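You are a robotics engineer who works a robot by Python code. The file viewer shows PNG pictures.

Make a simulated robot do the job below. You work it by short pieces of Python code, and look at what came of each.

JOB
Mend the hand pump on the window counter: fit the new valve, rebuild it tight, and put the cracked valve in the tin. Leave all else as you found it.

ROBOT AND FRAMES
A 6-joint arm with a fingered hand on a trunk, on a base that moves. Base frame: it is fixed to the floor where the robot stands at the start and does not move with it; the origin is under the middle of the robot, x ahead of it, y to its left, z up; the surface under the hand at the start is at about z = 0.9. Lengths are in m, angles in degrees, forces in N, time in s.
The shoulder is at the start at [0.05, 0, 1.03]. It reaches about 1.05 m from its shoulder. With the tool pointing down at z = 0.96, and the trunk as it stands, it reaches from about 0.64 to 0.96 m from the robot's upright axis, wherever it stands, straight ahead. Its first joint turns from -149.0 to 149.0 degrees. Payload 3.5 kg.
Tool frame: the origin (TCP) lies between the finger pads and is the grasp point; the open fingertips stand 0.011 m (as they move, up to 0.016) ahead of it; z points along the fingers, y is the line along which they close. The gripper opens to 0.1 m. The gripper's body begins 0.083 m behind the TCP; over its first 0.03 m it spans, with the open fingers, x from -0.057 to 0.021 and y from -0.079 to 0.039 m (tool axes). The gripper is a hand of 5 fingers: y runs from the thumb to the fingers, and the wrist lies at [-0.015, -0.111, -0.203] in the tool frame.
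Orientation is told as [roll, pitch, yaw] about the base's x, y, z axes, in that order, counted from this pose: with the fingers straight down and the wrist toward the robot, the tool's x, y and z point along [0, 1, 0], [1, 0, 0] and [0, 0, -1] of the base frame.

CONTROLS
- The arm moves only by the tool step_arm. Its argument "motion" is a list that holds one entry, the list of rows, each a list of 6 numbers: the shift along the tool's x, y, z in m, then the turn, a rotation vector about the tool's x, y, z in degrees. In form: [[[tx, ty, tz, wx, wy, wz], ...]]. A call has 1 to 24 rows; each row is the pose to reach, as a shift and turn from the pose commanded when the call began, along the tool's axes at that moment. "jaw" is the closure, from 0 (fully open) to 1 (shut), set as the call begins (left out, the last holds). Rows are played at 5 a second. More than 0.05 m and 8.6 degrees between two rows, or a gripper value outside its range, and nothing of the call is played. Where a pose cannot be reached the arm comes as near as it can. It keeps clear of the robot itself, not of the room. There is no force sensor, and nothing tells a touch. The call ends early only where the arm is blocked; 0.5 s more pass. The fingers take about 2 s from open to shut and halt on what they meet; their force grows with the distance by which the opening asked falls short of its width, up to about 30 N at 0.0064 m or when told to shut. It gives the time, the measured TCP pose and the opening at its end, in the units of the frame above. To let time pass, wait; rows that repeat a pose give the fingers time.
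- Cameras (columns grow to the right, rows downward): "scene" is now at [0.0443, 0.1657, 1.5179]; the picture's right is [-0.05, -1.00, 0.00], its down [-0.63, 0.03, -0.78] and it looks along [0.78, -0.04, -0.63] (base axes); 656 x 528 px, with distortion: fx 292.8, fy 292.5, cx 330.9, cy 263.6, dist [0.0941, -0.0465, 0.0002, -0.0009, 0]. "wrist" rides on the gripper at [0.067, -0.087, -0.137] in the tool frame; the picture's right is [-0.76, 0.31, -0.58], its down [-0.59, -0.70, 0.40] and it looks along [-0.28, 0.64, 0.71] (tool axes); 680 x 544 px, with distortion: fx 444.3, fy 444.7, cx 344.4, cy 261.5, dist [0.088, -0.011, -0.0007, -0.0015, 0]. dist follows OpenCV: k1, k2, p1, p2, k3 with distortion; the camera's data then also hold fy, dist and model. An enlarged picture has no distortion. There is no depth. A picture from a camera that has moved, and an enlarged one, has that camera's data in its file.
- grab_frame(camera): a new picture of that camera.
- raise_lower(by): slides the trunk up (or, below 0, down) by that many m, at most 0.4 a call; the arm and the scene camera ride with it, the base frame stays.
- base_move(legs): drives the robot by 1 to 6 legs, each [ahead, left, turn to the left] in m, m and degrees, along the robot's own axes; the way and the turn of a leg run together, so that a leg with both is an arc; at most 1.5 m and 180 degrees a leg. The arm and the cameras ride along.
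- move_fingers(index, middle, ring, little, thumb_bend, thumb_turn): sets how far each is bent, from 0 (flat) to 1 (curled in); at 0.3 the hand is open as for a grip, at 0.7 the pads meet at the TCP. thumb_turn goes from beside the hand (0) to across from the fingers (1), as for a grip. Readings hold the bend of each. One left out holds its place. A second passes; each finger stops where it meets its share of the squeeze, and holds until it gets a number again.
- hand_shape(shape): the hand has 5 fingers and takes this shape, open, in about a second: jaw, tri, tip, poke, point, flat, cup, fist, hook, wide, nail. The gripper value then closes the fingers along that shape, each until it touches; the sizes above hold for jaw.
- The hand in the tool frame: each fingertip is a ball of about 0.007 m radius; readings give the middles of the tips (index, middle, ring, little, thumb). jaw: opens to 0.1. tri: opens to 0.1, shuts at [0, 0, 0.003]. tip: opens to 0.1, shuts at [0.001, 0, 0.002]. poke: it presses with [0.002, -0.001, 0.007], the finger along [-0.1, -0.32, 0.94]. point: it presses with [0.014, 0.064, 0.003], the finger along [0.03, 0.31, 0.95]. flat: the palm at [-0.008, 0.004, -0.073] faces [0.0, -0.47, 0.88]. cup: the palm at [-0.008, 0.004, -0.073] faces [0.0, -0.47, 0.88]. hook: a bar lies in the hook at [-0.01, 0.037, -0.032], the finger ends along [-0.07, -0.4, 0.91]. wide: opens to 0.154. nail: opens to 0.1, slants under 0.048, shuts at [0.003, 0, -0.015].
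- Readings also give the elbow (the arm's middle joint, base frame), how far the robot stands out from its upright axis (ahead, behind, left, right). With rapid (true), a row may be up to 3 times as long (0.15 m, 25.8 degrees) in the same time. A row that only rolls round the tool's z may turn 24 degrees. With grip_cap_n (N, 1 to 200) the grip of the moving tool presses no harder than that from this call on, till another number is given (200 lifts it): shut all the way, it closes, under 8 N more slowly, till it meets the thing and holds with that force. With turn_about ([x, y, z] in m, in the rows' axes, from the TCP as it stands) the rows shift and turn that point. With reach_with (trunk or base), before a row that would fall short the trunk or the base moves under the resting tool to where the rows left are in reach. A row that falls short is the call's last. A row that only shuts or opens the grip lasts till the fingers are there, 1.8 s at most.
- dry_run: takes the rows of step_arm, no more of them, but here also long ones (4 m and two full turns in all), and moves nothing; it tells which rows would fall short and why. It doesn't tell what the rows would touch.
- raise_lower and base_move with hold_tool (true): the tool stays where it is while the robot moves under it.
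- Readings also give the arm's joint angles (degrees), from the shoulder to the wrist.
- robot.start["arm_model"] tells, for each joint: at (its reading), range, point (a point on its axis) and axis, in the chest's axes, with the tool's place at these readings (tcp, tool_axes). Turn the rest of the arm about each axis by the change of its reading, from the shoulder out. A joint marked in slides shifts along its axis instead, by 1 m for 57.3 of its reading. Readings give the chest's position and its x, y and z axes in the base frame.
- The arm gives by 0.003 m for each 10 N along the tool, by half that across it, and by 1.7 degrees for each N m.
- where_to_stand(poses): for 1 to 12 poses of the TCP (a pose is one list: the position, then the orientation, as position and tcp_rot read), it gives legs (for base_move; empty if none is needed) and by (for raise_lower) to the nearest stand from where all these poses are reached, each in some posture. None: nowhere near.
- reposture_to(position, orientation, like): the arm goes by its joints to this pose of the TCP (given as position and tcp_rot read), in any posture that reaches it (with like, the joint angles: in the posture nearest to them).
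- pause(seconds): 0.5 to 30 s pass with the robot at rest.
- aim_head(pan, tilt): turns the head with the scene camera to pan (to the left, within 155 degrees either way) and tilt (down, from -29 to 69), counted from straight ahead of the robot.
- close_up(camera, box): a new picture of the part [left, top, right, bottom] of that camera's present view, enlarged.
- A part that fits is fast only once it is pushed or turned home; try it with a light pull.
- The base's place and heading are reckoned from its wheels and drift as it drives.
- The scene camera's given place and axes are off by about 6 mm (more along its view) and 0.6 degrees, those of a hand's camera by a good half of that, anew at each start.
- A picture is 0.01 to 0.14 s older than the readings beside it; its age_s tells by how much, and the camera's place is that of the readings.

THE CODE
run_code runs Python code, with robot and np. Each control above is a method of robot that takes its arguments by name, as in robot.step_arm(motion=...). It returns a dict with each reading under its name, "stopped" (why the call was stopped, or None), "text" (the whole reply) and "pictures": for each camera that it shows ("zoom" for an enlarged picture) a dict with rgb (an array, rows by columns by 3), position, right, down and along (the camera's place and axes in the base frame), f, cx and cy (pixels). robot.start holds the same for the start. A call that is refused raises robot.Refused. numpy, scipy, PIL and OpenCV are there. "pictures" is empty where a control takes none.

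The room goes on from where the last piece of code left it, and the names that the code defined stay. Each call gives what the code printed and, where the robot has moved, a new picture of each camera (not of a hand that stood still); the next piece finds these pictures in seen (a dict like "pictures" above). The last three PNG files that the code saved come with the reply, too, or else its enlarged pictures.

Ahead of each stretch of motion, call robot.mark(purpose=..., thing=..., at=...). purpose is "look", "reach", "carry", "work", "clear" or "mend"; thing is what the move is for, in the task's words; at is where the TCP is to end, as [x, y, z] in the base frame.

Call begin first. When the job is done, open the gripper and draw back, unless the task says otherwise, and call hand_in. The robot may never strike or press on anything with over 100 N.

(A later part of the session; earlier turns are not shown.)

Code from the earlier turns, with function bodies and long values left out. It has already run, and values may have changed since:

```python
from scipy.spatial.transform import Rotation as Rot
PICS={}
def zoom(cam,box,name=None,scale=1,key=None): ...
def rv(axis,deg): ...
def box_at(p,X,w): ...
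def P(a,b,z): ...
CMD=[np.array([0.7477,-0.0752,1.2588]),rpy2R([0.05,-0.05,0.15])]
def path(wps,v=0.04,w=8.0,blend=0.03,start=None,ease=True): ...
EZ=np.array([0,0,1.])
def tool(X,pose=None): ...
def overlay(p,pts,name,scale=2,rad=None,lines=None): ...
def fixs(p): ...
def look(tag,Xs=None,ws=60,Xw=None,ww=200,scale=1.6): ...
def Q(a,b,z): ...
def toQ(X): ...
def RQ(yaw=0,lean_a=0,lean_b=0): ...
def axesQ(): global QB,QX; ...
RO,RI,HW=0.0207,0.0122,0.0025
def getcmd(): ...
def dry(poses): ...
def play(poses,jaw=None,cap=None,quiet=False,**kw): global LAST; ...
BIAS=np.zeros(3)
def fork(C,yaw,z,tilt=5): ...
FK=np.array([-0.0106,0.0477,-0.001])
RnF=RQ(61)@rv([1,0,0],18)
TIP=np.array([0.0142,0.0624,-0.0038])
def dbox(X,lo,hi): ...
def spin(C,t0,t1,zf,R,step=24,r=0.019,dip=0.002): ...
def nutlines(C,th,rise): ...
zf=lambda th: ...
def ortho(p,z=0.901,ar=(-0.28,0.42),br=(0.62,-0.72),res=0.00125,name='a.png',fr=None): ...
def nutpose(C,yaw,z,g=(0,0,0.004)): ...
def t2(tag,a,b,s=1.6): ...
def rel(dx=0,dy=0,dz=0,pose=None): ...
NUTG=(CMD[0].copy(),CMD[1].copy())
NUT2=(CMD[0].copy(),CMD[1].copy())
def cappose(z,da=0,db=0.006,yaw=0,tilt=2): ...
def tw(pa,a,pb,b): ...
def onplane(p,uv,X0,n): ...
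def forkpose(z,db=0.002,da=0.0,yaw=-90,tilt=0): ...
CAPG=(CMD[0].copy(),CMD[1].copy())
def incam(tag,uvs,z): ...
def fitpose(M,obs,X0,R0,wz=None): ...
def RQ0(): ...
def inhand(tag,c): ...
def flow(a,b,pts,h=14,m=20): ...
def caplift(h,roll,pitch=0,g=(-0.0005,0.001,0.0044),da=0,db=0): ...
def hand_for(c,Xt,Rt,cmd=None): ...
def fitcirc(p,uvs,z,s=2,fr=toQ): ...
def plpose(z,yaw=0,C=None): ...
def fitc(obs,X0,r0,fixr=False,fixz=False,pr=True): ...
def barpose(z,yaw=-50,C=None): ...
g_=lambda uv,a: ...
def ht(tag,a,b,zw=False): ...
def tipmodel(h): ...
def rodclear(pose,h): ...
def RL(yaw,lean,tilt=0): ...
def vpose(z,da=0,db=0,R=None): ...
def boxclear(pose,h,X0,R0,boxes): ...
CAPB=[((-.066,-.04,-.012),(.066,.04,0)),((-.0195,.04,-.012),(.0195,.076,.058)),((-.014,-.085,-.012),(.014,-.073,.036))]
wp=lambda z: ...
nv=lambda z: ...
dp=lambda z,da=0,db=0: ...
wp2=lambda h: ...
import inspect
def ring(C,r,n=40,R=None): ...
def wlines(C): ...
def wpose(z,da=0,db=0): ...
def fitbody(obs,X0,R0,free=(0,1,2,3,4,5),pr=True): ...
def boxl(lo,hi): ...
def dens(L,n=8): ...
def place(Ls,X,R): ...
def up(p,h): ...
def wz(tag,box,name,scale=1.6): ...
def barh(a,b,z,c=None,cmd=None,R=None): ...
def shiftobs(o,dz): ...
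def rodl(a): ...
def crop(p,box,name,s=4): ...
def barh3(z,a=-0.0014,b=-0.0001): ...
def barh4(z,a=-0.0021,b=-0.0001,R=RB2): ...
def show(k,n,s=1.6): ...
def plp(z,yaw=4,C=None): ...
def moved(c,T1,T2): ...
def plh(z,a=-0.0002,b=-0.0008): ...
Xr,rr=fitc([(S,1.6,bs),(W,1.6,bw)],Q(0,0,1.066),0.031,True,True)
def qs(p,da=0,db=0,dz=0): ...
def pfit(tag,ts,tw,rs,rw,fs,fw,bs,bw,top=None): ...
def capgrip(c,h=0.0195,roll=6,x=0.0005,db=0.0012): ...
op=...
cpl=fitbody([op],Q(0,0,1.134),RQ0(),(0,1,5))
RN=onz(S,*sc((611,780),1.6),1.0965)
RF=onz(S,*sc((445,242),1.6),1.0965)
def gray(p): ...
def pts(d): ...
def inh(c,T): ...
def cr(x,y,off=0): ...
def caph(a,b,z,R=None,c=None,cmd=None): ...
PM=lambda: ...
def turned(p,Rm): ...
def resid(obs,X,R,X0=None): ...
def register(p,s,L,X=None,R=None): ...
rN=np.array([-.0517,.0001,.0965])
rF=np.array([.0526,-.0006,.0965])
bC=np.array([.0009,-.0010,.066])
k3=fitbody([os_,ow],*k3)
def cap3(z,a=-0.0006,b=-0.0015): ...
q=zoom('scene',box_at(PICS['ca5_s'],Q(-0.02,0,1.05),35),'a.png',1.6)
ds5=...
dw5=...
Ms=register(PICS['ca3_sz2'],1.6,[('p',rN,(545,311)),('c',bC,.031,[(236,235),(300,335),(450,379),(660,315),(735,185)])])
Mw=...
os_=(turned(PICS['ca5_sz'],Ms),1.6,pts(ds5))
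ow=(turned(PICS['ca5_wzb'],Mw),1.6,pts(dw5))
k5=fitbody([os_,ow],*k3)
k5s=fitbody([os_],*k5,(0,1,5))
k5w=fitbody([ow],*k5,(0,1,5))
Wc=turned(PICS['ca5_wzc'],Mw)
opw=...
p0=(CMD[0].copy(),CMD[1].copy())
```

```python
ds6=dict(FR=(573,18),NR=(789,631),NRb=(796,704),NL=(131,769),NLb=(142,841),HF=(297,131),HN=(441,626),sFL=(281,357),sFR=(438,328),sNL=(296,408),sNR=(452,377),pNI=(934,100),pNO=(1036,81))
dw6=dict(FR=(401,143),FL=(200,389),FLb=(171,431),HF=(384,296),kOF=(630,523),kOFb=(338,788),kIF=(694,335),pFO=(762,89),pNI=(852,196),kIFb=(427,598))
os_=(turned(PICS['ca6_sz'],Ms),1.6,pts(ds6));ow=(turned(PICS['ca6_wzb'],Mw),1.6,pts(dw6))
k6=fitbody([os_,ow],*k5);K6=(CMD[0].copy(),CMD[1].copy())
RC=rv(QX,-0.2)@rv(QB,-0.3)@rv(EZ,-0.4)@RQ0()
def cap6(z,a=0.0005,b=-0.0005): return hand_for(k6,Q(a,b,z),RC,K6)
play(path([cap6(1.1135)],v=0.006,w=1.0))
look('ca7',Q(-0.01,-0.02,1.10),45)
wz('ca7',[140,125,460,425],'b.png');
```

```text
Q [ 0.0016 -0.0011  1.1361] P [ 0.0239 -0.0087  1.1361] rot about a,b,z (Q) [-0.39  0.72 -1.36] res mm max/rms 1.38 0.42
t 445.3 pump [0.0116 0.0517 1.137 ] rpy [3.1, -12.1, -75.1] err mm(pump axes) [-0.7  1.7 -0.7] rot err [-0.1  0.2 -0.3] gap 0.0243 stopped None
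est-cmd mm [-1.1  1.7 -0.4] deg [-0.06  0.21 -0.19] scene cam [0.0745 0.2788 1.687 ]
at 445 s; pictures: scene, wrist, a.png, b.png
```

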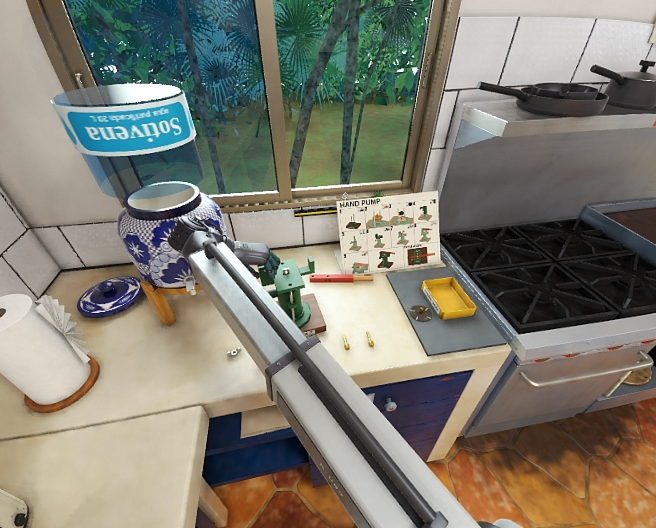

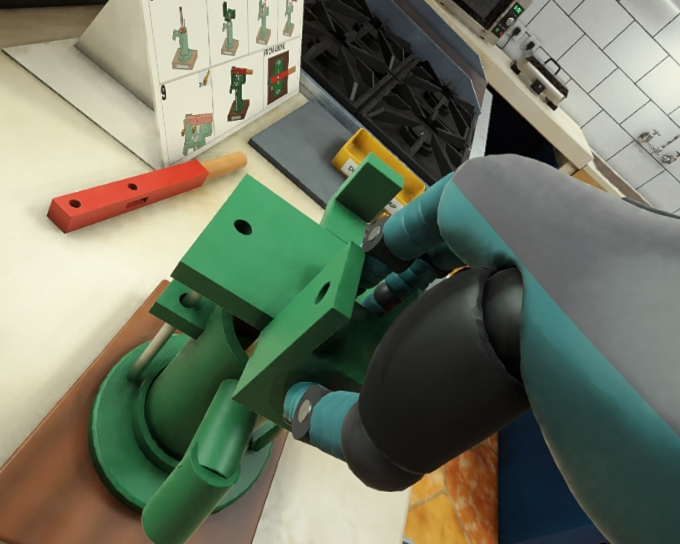

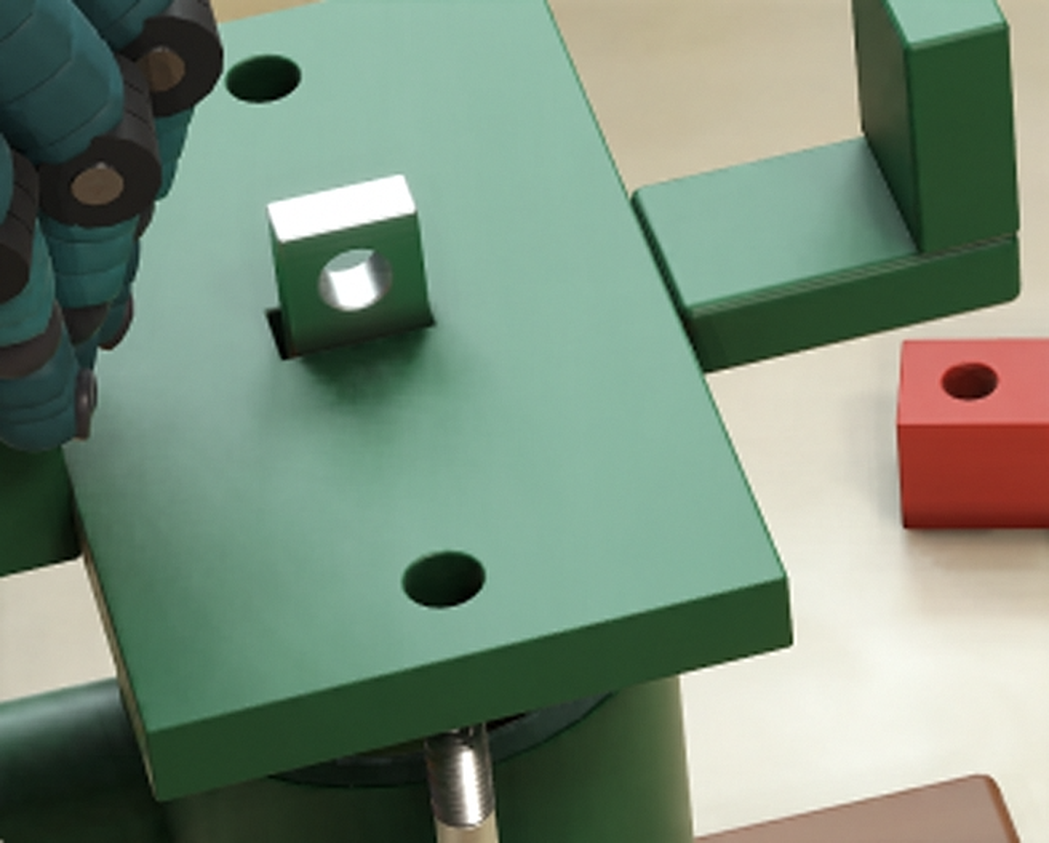

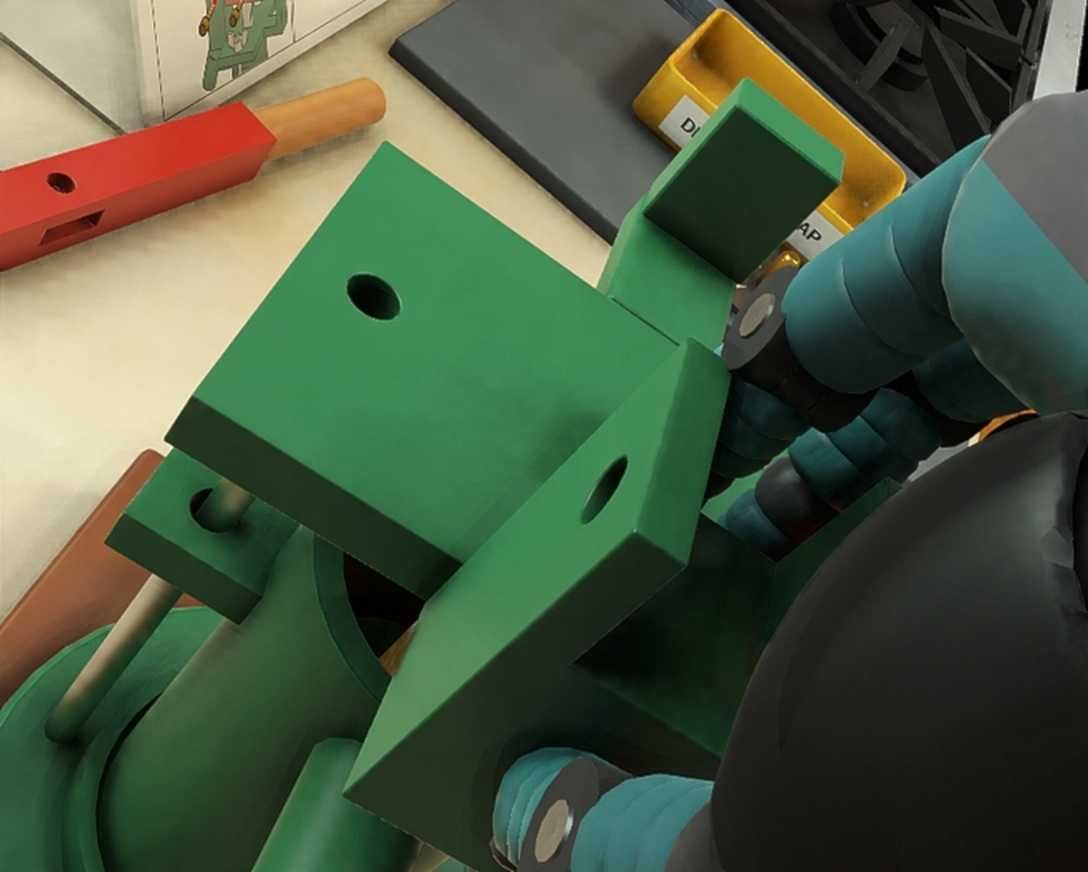

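```python
ds7=dict(NR=(786,574),NRb=(793,645),NL=(147,731),NLb=(158,801),HF=(263,79),HN=(443,579),sFL=(265,311),sNL=(280,361),sNR=(436,323),pNI=(911,47),pNO=(1005,23))
dw7=dict(FR=(386,141),FL=(194,396),FLb=(164,440),HF=(373,296),kOF=(634,531),kOFb=(343,794),kIF=(689,338),pFO=(747,77),pNI=(840,183),kIFb=(428,601))
Sx=turned(PICS['ca7_sz'],Ms);Wx=turned(PICS['ca7_wzb'],Mw)
k7=fitbody([(Sx,1.6,pts(ds7)),(Wx,1.6,pts(dw7))],*k6);K7=(CMD[0].copy(),CMD[1].copy())
print('near hole',toQ(k7[0]+k7[1]@[-.052,0,-.012]),'rod',rN[:2]);print('far hole',toQ(k7[0]+k7[1]@[.052,0,-.012]),'rod',rF[:2])
RODL=[ring(Q(*r[:2],z),.0036) for r in (rN,rF) for z in (1.0965,1.076,1.042)]+[np.array([Q(*r[:2],z) for z in (0.943,1.0,1.0965)]) for r in (rN,rF)]
HB=[ring(k7[0]+k7[1]@[a,0,-.012],.0048,40,k7[1]) for a in(-.052,.052)]
overlay(Sx,[],'a.png',1.6,lines=RODL+HB);overlay(Wx,[],'b.png',1.6,lines=RODL+HB)
```

```text
Q [0.0011 0.0004 1.1134] P [ 0.0232 -0.0072  1.1134] rot about a,b,z (Q) [-0.29  0.24  1.33] res mm max/rms 1.38 0.41
near hole [-0.051  -0.0009  1.1017] rod [-0.0517  0.0001]
far hole [0.053  0.0015 1.1012] rod [ 0.0526 -0.0006]
at 445 s; pictures: a.png, b.png
```

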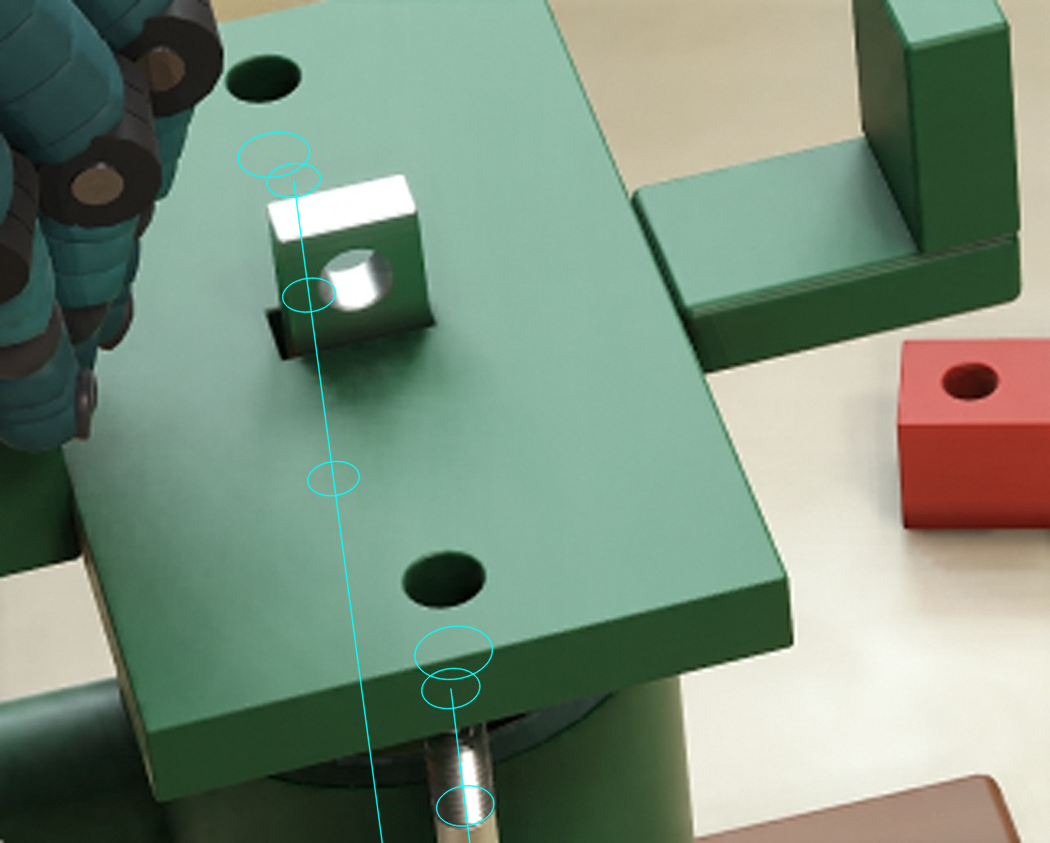

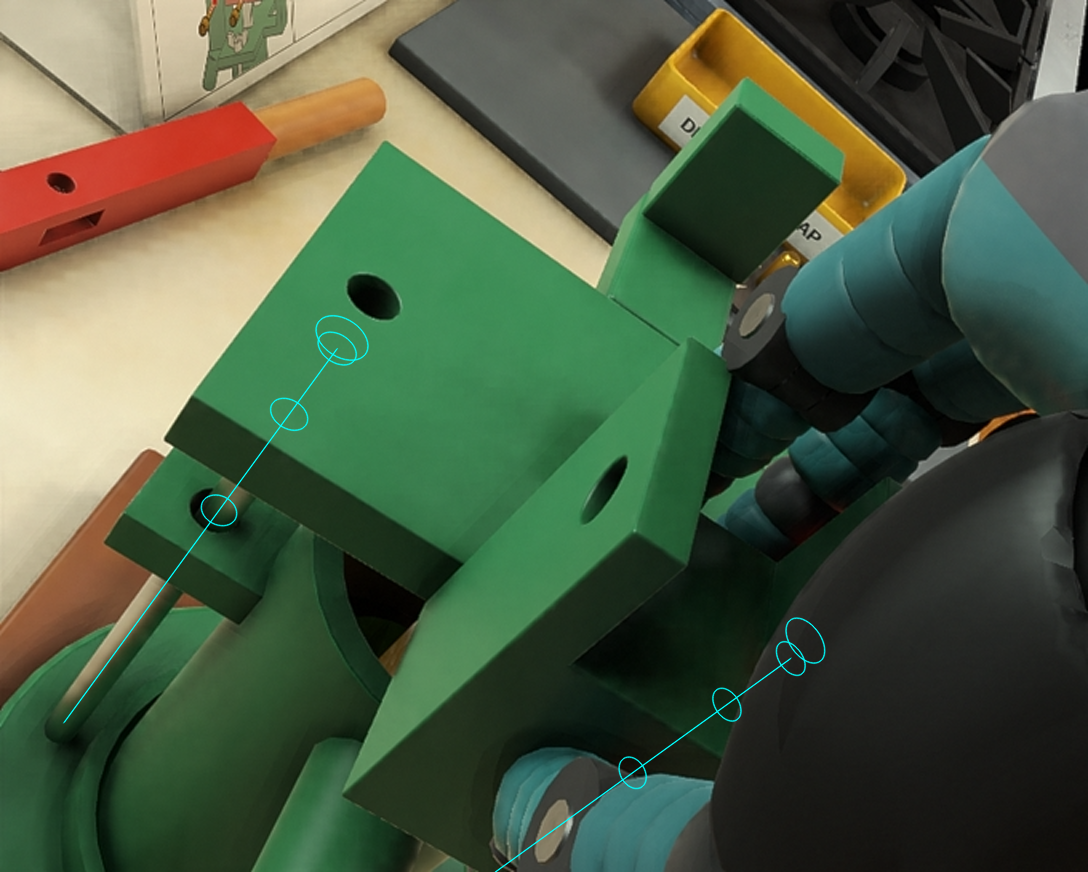

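```python
RC=rv(EZ,-0.3)@RQ0()
def cap7(z,a=0.0005,b=-0.0002): return hand_for(k7,Q(a,b,z),RC,K7)
play([cap7(1.113),cap7(1.1115),cap7(1.1095),cap7(1.1075),cap7(1.1055),cap7(1.103),cap7(1.1005)])
look('ca8',Q(-0.01,-0.02,1.095),45)
wz('ca8',[140,125,460,425],'b.png');
```

```text
t 447.0 pump [0.0136 0.0503 1.125 ] rpy [3.5, -12.0, -76.7] err mm(pump axes) [ 0.3  0.8 -0.1] rot err [-0.2  0.1 -0.1] gap 0.0248 stopped None
est-cmd mm [-0.6  0.5  0.5] deg [-0.17  0.07 -0.03] scene cam [0.0745 0.2789 1.687 ]
at 447 s; pictures: scene, wrist, a.png, b.png
```

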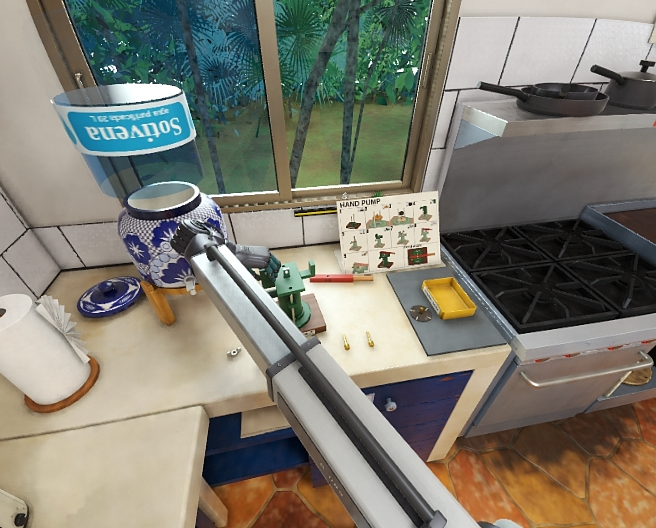

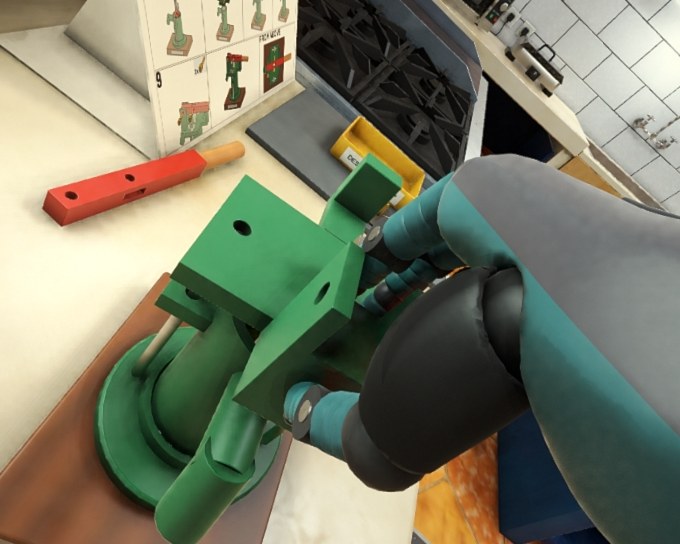

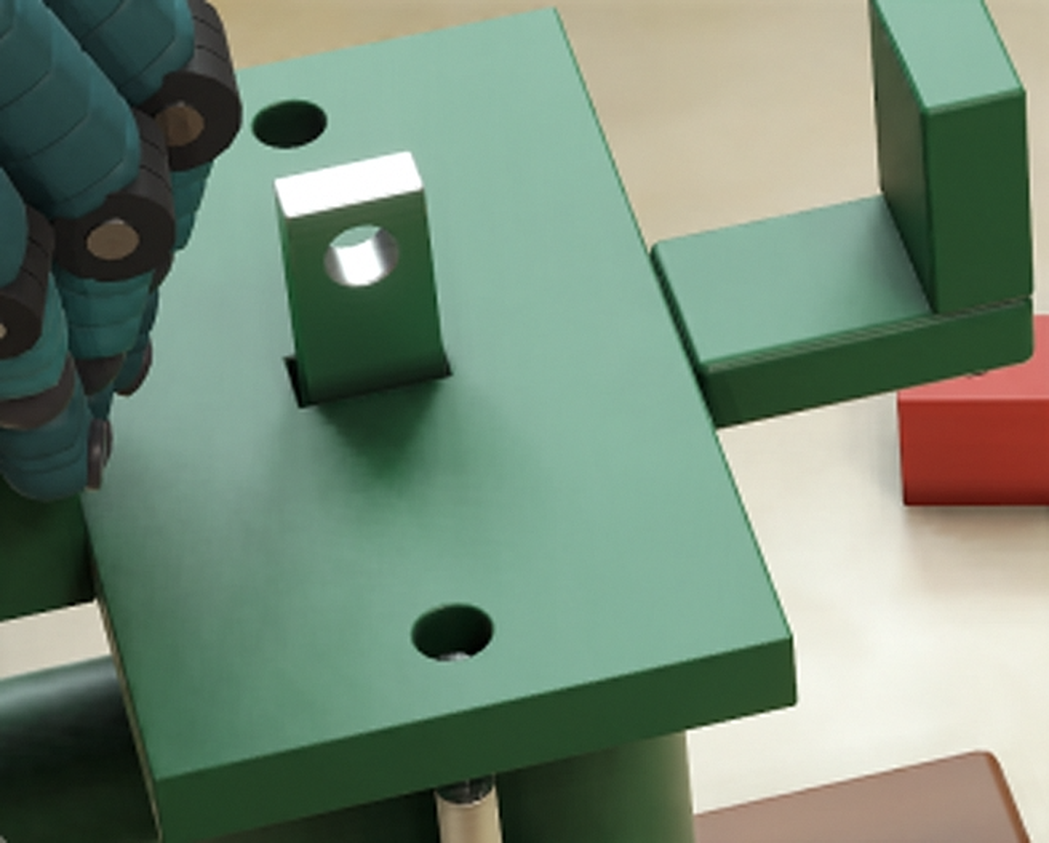

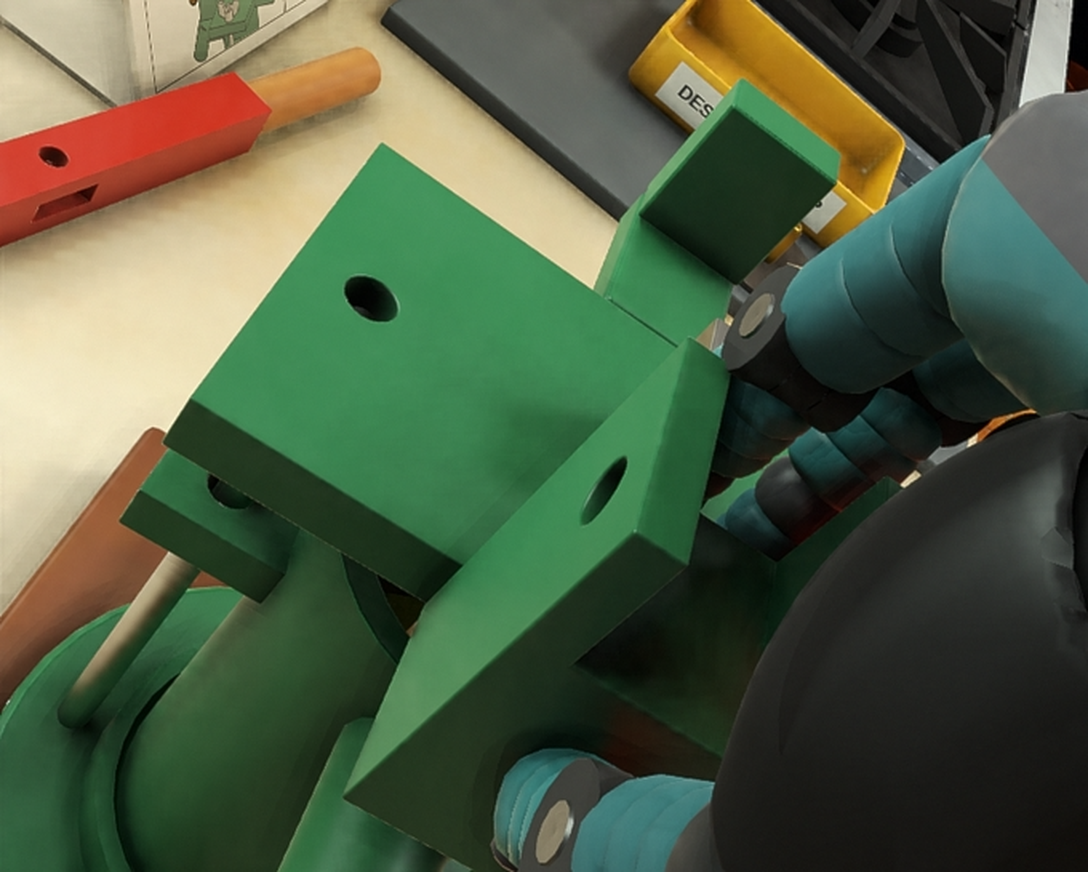

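```python
play(path([cap7(1.0755)],v=0.006))
look('ca9',Q(-0.01,-0.02,1.085),45)
wz('ca9',[140,125,460,425],'b.png');
```

```text
t 448.5 pump [0.013  0.049  1.1015] rpy [3.5, -12.1, -76.4] err mm(pump axes) [-0.2 -0.4  1.4] rot err [-0.3  0.   0.2] gap 0.0253 stopped None
est-cmd mm [-1.1 -0.2  1.1] deg [-0.26  0.09  0.23] scene cam [0.0742 0.2791 1.6871]
at 448 s; pictures: scene, wrist, a.png, b.png
```

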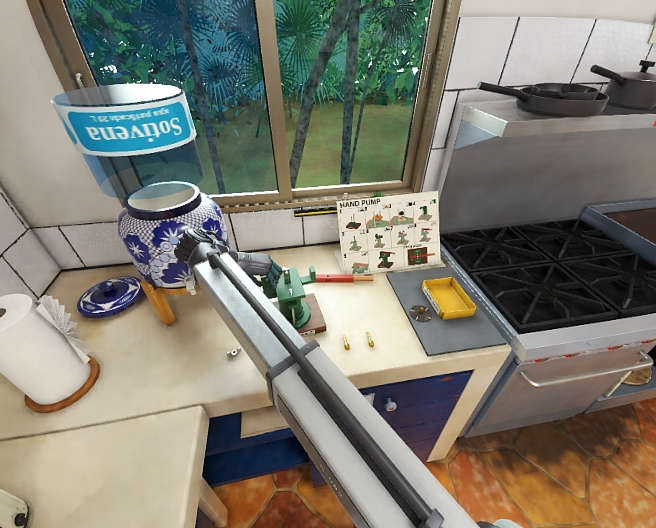

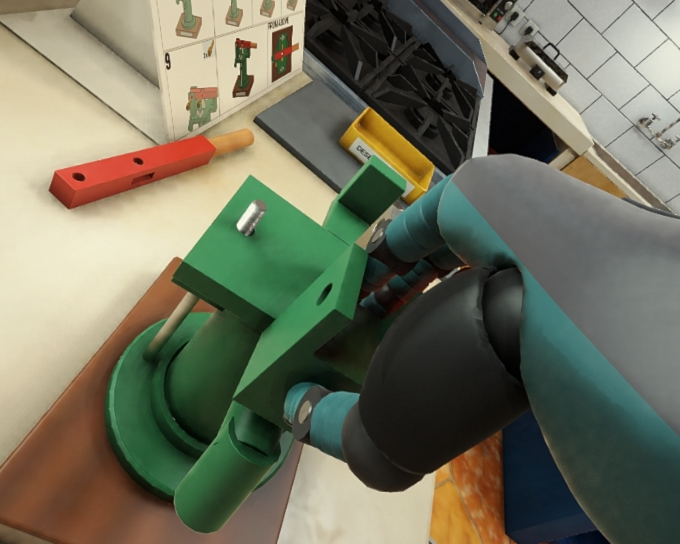

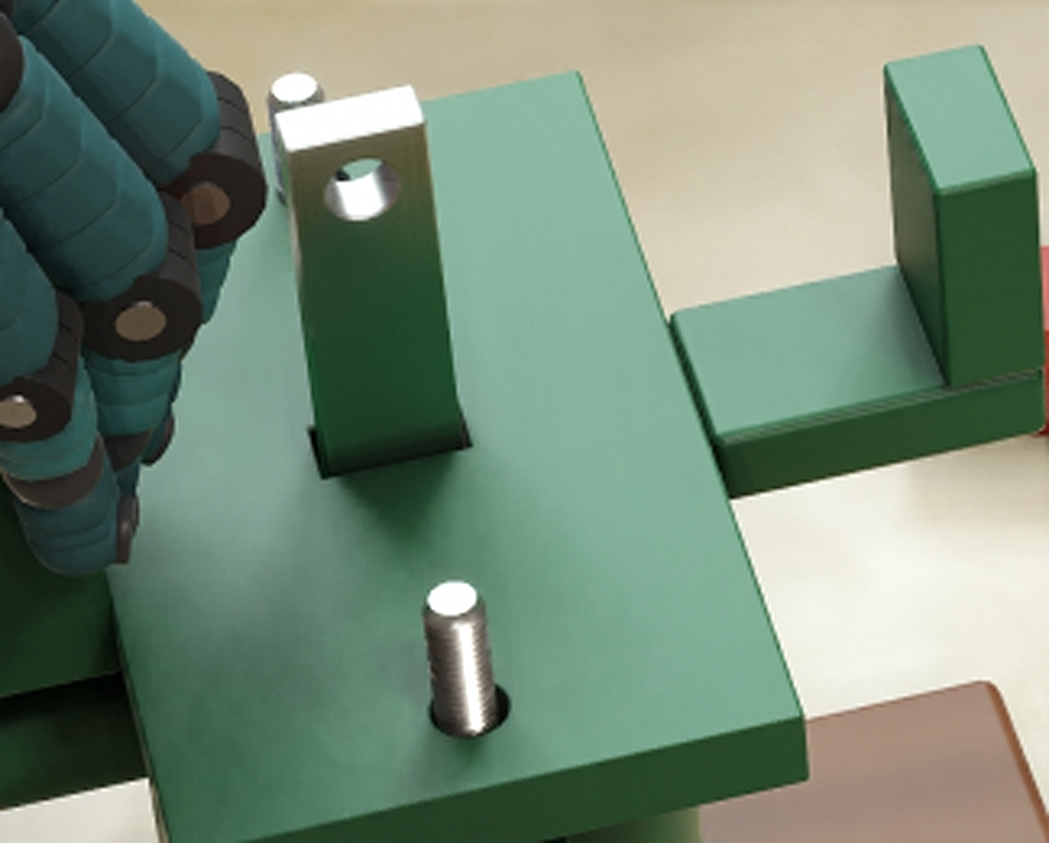

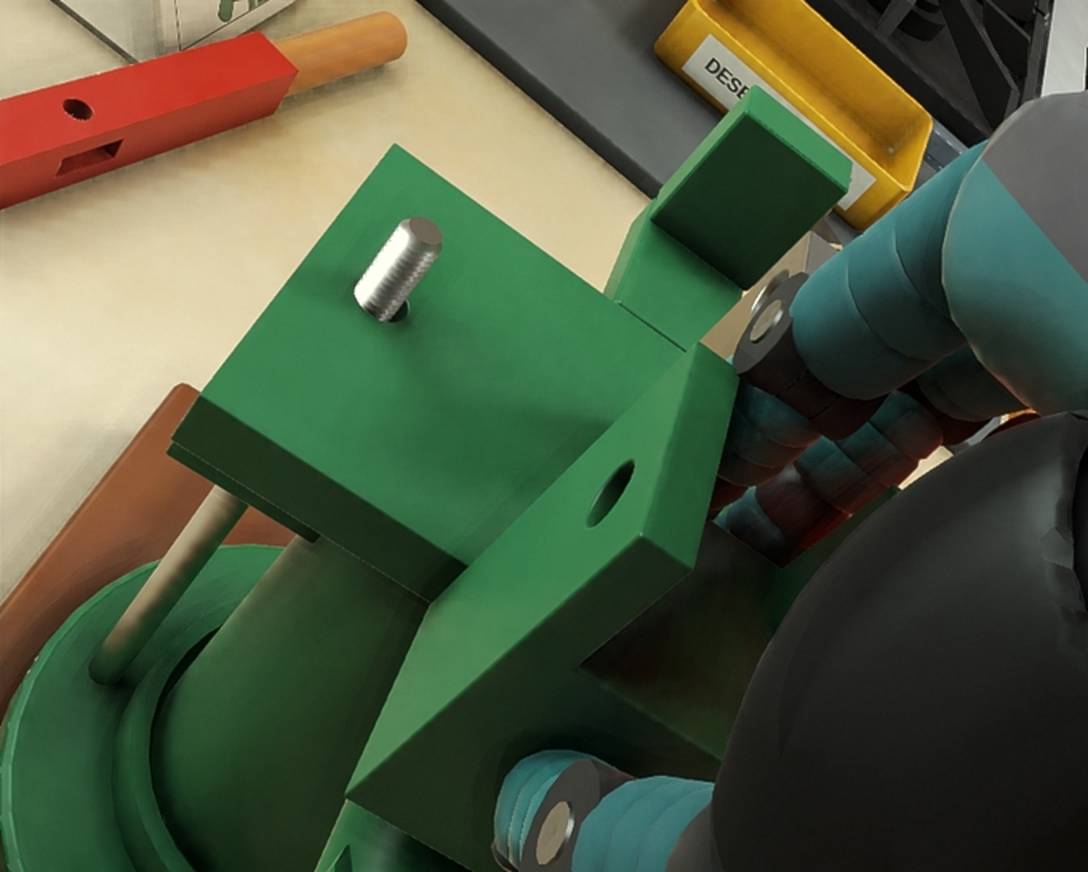

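```python
print('NUTG',toQ(NUTG[0]),NUTG[1],'NUT2',toQ(NUT2[0]),NUT2[1]);print(RnF,TIP)
show('nuts_sz','a.png')
for k in PICS:
    if k[0] in 'fn' and k.endswith('_w') and 'cmd' in PICS[k]:
        p=PICS[k];print(k,toQ(p['cmd'][0]).round(4),Rot.from_matrix(RQ(0).T@p['cmd'][1]).as_rotvec(degrees=True).round(0),np.array(p['tips'])[[0,4]].round(3).tolist())
```

```text
NUTG [ 0.0514 -0.0001  1.1042] [[-0.9052  0.425   0.    ]
 [ 0.425   0.9052  0.    ]
 [ 0.      0.     -1.    ]] NUT2 [-0.1478  0.1143  0.9228] [[-0.9052  0.425   0.    ]
 [ 0.425   0.9052  0.    ]
 [ 0.      0.     -1.    ]]
[[-0.9568  0.2765 -0.0898]
 [ 0.2907  0.91   -0.2957]
 [ 0.     -0.309  -0.9511]] [ 0.0142  0.0624 -0.0038]
n1_w [-0.0112 -0.4425  0.9356] [  2.  10. -21.] [[0.0, 0.018, 0.003], [0.001, -0.019, 0.003]]
n1b_w [-0.1249 -0.0417  1.1116] [ 18.  -4. -27.] [[0.018, 0.058, -0.002], [0.018, 0.029, -0.024]]
n1c_w [-0.1196 -0.0422  1.1116] [ 18.  -4. -27.] [[0.017, 0.055, -0.001], [0.018, 0.029, -0.024]]
n1d_w [-0.1147 -0.0434  1.1116] [ 18.  -4. -27.] [[0.006, 0.063, -0.004], [0.018, 0.029, -0.024]]
n1e_w [-0.1242 -0.0461  1.1516] [ 18.  -4. -27.] [[0.014, 0.062, -0.003], [0.018, 0.029, -0.024]]
n1f_w [-0.1242 -0.0461  1.1516] [ 18.  -4. -27.] [[0.006, 0.059, -0.001], [-0.0, -0.052, 0.004]]
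n1g_w [-0.11    0.019   1.1355] [0. 0. 3.] [[0.006, 0.059, -0.001], [-0.0, -0.052, 0.004]]
n1h_w [-0.1023  0.0264  1.0944] [ 0.  0. 12.] [[0.006, 0.059, -0.001], [-0.0, -0.052, 0.004]]
n1i_w [-0.1055 -0.0063  1.0944] [  0.   0. -27.] [[0.006, 0.052, 0.001], [-0.0, -0.052, 0.004]]
n1j_w [-0.1057 -0.0076  1.097 ] [  0.   0. -27.] [[0.017, 0.059, -0.002], [-0.0, -0.052, 0.004]]
n1k_w [-0.115  -0.0424  1.096 ] [  0.   0. -27.] [[0.02, 0.055, 0.0], [-0.0, -0.052, 0.004]]
n1l_w [-0.0924 -0.0185  1.096 ] [  0.   0. -27.] [[0.004, 0.053, -0.0], [-0.0, -0.052, 0.004]]
n1m_w [-0.0464  0.016   1.118 ] [ 0.  0. 51.] [[0.0, 0.017, 0.004], [0.002, -0.018, 0.003]]
n1n_w [-0.0464  0.0164  1.0985] [ 0.  0. 51.] [[0.002, 0.007, 0.001], [0.0, -0.008, 0.003]]
n1o_w [-0.0735  0.0014  1.1025] [  -0.   -0. -109.] [[0.002, 0.008, 0.002], [0.0, -0.006, 0.004]]
n1p_w [-0.0738  0.0106  1.1027] [  0.  -0. -71.] [[0.002, 0.008, 0.002], [0.0, -0.006, 0.004]]
n1q_w [-0.073   0.012   1.1032] [  0.   0. -65.] [[0.002, 0.007, 0.002], [0.0, -0.006, 0.004]]
n1r_w [-0.1074 -0.0186  1.1304] [ 18.  -5. -29.] [[0.014, 0.062, -0.003], [0.018, 0.03, -0.023]]
n1s_w [-0.0927 -0.0514  1.1114] [ 18.  -5. -29.] [[0.012, 0.059, -0.002], [0.018, 0.03, -0.023]]
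n1t_w [-0.0933 -0.0507  1.1124] [ 18.  -5. -29.] [[0.01, 0.058, -0.002], [0.018, 0.03, -0.023]]
n1u_w [-0.0942 -0.0495  1.1157] [ 18.  -5. -29.] [[0.014, 0.062, -0.004], [0.018, 0.03, -0.023]]
n1v_w [-0.0659  0.0194  1.153 ] [  0.   0. -27.] [[0.001, 0.055, -0.002], [0.001, -0.055, 0.004]]
n1w_w [-0.0649  0.0196  1.102 ] [  0.   0. -25.] [[0.001, 0.015, 0.003], [0.002, -0.002, 0.002]]
n1x_w [-0.0649  0.0196  1.108 ] [  0.   0. -25.] [[0.001, 0.015, 0.003], [0.001, -0.002, 0.002]]
n1y_w [-0.0652  0.02    1.1281] [ -2.  -9. -25.] [[0.001, 0.014, 0.003], [0.0, -0.001, 0.002]]
n1z_w [-0.0843  0.208   0.9215] [  0.   0. -17.] [[0.001, 0.014, 0.003], [0.0, -0.001, 0.001]]
n1zz_w [-0.0843  0.208   0.9848] [  0.   0. -17.] [[-0.0, 0.023, 0.004], [0.0, -0.024, 0.004]]
f1_w [0.0016 0.0202 1.1594] [ 0.  0. 12.] [[0.006, 0.058, -0.002], [0.002, -0.067, -0.001]]
f2_w [0.0006 0.0207 1.1124] [ 0.  0. 12.] [[0.006, 0.058, -0.002], [0.003, -0.068, -0.002]]
f3_w [-0.0019 -0.0113  1.0982] [  5.  -1. -27.] [[0.008, 0.052, 0.001], [0.004, -0.068, -0.002]]
f4_w [ 0.0263 -0.0404  1.1684] [ 16.  -9. -58.] [[0.014, 0.066, -0.005], [0.026, 0.037, -0.022]]
f5_w [ 0.0263 -0.0404  1.1284] [ 16.  -9. -58.] [[0.014, 0.062, -0.004], [0.018, 0.03, -0.025]]
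f6_w [ 0.04   -0.0667  1.1134] [ 16.  -9. -58.] [[0.023, 0.059, -0.004], [0.018, 0.03, -0.023]]
f7_w [ 0.0141 -0.0659  1.1142] [ 16.  -9. -58.] [[0.001, 0.067, -0.006], [0.018, 0.03, -0.023]]
f8_w [ 0.0161 -0.066   1.1267] [ 16.  -9. -58.] [[0.013, 0.062, -0.004], [0.018, 0.03, -0.023]]
f9_w [ 0.0161 -0.0695  1.1084] [ 16.  -9. -58.] [[0.017, 0.061, -0.003], [0.018, 0.03, -0.023]]
f10_w [ 0.0381 -0.0416  1.1104] [ 16.  -9. -58.] [[0.015, 0.068, -0.007], [0.018, 0.03, -0.023]]
f11_w [ 0.014  -0.0626  1.1104] [ 16.  -9. -58.] [[0.014, 0.063, -0.004], [0.018, 0.03, -0.023]]
f12_w [ 0.0521 -0.0003  1.126 ] [  0.   0. -50.] [[0.002, 0.037, 0.004], [-0.001, -0.037, 0.003]]
f13_w [ 0.0514 -0.0001  1.1042] [  0.   0. -50.] [[-0.001, 0.025, 0.003], [0.002, -0.026, 0.002]]
f14_w [ 0.0514 -0.0001  1.1302] [  0.   0. -50.] [[-0.0, 0.026, 0.004], [0.002, -0.026, 0.002]]
f15_w [-0.1478  0.1143  0.928 ] [  0.   0. -50.] [[0.001, 0.025, 0.004], [0.0, -0.026, 0.003]]
f16_w [-0.1478  0.1143  0.9228] [  0.   0. -50.] [[-0.0, 0.035, 0.004], [0.0, -0.037, 0.003]]
n0_w [-0.0088 -0.4454  0.9546] [  2.  10. -21.] [[0.0, 0.02, 0.004], [0.0, -0.021, 0.003]]
n2_w [-0.0112 -0.4425  0.9556] [  2.  10. -21.] [[0.001, 0.015, 0.003], [-0.0, -0.007, 0.002]]
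n3_w [-0.0057 -0.0036  0.9852] [  2.  10. -21.] [[0.001, 0.015, 0.003], [-0.0, -0.007, 0.002]]
n4_w [-0.0045 -0.0038  0.9657] [  2.  10. -21.] [[0.002, 0.016, 0.004], [-0.0, -0.007, 0.002]]
at 448 s; pictures: a.png
```

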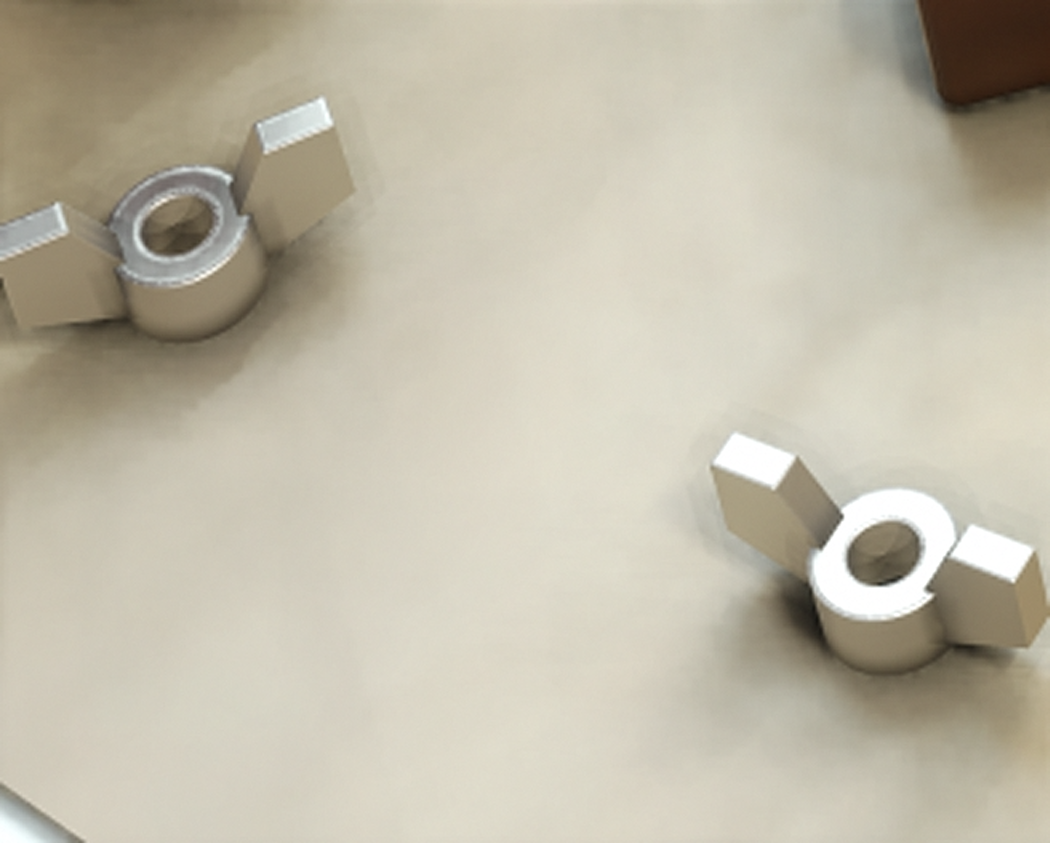

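```python
print(RO,RI,HW,BIAS,FK);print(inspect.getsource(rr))
NUTL=[ring((0,0,.012),.009),ring((0,0,0),.009),ring((0,0,.012),.0045)]+[np.array([(s*a,b,.023) for a,b in [(RO,HW),(RO,-HW),(RI,-HW),(RI,HW),(RO,HW)]]) for s in(1,-1)]
Nz=PICS['nuts_sz']
n1=fitbody([(Nz,1.6,[('p',(0,0,.012),(179,223)),('p',(-RI,-HW,.023),(257,123)),('p',(-RO,-HW,.023),(323,98)),('p',(-RO,HW,.023),(332,126)),('p',(-RI,HW,.023),(266,152)),('p',(RI,-HW,.023),(60,203)),('p',(RI,HW,.023),(68,232))])],P(-0.08,0.175,0.901),rv(EZ,102)@RQ0(),(0,1,5))
n2=fitbody([(Nz,1.6,[('p',(0,0,.012),(884,552)),('p',(RO,-HW,.023),(735,433)),('p',(RI,-HW,.023),(797,455)),('p',(RI,HW,.023),(777,489)),('p',(RO,HW,.023),(711,466)),('p',(-RI,-HW,.023),(970,525)),('p',(-RO,-HW,.023),(1035,549)),('p',(-RO,HW,.023),(1014,582)),('p',(-RI,HW,.023),(949,557))])],P(-0.14,0.086,0.901),rv(EZ,50)@RQ0(),(0,1,5))
overlay(Nz,[],'a.png',1.6,lines=place(NUTL,*n1)+place(NUTL,*n2))
PB=CAPB+[((-.004,-.0105,0),(.005,.008,.056))]
XC=Q(0.0005,-0.0003,1.078)
RN=Q(-0.0517,0.0001,0);RF=Q(0.0526,-0.0006,0)
for nm,C in (('near',RN),('far',RF)):
    for yaw in (-93,-80,-65,-50,-35,20,35,50,65):
        p=nutpose(C,yaw,1.099);print(nm,yaw,boxclear(p,0.026,XC,RQ0(),PB[1:]),boxclear(p,0.035,XC,RQ0(),PB[1:]))
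p=nutpose(n1[0],-78,0.917);print(dry([p]), toQ(tool((0.069,-0.092,-0.143),p)),toQ(tool((-0.015,-0.111,-0.203),p)))
```

```text
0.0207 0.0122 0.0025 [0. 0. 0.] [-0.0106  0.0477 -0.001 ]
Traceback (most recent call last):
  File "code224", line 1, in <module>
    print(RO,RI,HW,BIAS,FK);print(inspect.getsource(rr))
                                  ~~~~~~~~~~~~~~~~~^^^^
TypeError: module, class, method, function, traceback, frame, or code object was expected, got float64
at 448 s; pictures: none, as the robot has not moved
```

```python
import linecache
SRC={k:''.join(v[2]) for k,v in linecache.cache.items() if k.startswith('code') and len(v)>2}
def rr(th,r=0.019,dip=0.002): 
    d=(th-130+180)%360-180;return r-dip*np.exp(-(d/45)**2)
NUTL=[ring((0,0,.012),.009),ring((0,0,0),.009),ring((0,0,.012),.0045)]+[np.array([(s*a,b,.023) for a,b in [(RO,HW),(RO,-HW),(RI,-HW),(RI,HW),(RO,HW)]]) for s in(1,-1)]
Nz=PICS['nuts_sz']
n1=fitbody([(Nz,1.6,[('p',(0,0,.012),(179,223)),('p',(-RI,-HW,.023),(257,123)),('p',(-RO,-HW,.023),(323,98)),('p',(-RO,HW,.023),(332,126)),('p',(-RI,HW,.023),(266,152)),('p',(RI,-HW,.023),(60,203)),('p',(RI,HW,.023),(68,232))])],P(-0.08,0.175,0.901),rv(EZ,102)@RQ0(),(0,1,5))
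n2=fitbody([(Nz,1.6,[('p',(0,0,.012),(884,552)),('p',(RO,-HW,.023),(735,433)),('p',(RI,-HW,.023),(797,455)),('p',(RI,HW,.023),(777,489)),('p',(RO,HW,.023),(711,466)),('p',(-RI,-HW,.023),(970,525)),('p',(-RO,-HW,.023),(1035,549)),('p',(-RO,HW,.023),(1014,582)),('p',(-RI,HW,.023),(949,557))])],P(-0.14,0.086,0.901),rv(EZ,50)@RQ0(),(0,1,5))
overlay(Nz,[],'a.png',1.6,lines=place(NUTL,*n1)+place(NUTL,*n2))
PB=CAPB+[((-.004,-.0105,0),(.005,.008,.056))]
XC=Q(0.0005,-0.0003,1.078)
RN=Q(-0.0517,0.0001,0);RF=Q(0.0526,-0.0006,0)
for nm,C in (('near',RN),('far',RF)):
    for yaw in (-93,-80,-65,-50,-35,20,35,50,65):
        p=nutpose(C,yaw,1.099);print(nm,yaw,boxclear(p,0.026,XC,RQ0(),PB[1:]),boxclear(p,0.035,XC,RQ0(),PB[1:]))
p=nutpose(n1[0],-78,0.917);print(dry([p]), toQ(tool((0.069,-0.092,-0.143),p)),toQ(tool((-0.015,-0.111,-0.203),p)))
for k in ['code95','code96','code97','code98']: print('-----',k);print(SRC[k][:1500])
```

```text
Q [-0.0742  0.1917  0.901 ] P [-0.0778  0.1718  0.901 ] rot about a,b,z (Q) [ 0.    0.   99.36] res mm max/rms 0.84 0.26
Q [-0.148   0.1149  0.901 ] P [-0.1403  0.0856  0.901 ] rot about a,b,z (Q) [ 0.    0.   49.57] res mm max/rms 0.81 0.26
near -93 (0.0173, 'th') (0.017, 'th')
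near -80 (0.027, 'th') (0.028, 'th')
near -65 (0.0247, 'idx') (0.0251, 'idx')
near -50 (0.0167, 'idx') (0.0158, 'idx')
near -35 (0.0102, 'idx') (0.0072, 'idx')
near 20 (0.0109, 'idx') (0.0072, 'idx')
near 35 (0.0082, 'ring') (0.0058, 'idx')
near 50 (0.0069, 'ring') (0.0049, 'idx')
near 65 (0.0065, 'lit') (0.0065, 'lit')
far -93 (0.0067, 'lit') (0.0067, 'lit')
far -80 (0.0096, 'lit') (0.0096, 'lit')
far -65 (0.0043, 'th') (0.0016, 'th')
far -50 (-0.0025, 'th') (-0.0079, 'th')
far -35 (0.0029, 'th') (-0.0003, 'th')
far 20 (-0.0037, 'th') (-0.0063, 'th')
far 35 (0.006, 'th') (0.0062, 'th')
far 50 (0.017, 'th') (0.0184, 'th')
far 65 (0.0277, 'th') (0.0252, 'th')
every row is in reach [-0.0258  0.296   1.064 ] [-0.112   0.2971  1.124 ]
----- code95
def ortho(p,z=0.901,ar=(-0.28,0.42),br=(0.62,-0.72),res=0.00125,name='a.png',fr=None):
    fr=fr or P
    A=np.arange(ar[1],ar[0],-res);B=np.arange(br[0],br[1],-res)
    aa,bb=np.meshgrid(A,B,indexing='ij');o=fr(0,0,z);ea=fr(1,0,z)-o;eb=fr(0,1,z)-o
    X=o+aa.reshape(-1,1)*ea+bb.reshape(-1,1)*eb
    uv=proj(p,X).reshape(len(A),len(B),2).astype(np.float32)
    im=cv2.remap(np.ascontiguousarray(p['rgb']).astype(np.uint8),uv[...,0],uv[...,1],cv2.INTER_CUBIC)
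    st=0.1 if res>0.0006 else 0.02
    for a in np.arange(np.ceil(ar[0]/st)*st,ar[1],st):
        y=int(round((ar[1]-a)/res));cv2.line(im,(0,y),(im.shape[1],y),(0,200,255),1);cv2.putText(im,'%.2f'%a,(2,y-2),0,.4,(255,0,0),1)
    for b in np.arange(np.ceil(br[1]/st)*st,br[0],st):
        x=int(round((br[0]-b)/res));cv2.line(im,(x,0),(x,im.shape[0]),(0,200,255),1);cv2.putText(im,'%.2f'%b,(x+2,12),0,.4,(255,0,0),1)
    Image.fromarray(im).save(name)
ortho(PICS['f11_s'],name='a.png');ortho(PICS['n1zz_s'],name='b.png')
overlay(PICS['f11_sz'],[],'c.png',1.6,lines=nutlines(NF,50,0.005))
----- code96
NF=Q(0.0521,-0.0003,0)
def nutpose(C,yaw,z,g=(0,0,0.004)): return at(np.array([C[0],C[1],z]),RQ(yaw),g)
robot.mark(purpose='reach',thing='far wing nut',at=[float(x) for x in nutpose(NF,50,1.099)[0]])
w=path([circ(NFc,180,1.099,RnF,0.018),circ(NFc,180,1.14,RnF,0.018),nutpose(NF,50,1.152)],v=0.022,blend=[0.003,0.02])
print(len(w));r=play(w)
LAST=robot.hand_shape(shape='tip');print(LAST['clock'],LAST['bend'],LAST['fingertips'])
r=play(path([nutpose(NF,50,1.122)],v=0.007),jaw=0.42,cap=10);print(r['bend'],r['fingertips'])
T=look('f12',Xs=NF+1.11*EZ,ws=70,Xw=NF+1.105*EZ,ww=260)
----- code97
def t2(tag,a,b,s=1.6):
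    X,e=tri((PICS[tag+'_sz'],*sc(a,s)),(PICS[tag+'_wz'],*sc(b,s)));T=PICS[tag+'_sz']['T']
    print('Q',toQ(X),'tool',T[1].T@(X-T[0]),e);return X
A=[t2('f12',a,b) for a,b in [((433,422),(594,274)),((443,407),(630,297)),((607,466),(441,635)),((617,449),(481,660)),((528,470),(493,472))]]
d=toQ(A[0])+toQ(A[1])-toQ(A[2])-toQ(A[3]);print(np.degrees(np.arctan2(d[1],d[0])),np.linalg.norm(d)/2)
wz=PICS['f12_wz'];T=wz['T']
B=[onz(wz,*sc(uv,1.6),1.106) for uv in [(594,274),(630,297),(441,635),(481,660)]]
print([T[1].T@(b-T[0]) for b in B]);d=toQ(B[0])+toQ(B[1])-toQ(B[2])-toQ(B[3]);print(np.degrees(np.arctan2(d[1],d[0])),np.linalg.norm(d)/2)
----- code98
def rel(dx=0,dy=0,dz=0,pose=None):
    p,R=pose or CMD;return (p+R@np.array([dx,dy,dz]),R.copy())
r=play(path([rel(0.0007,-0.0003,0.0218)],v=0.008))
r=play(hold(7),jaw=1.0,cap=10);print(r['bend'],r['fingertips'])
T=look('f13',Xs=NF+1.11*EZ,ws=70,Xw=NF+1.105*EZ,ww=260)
at 448 s; pictures: scene, wrist, a.png
```

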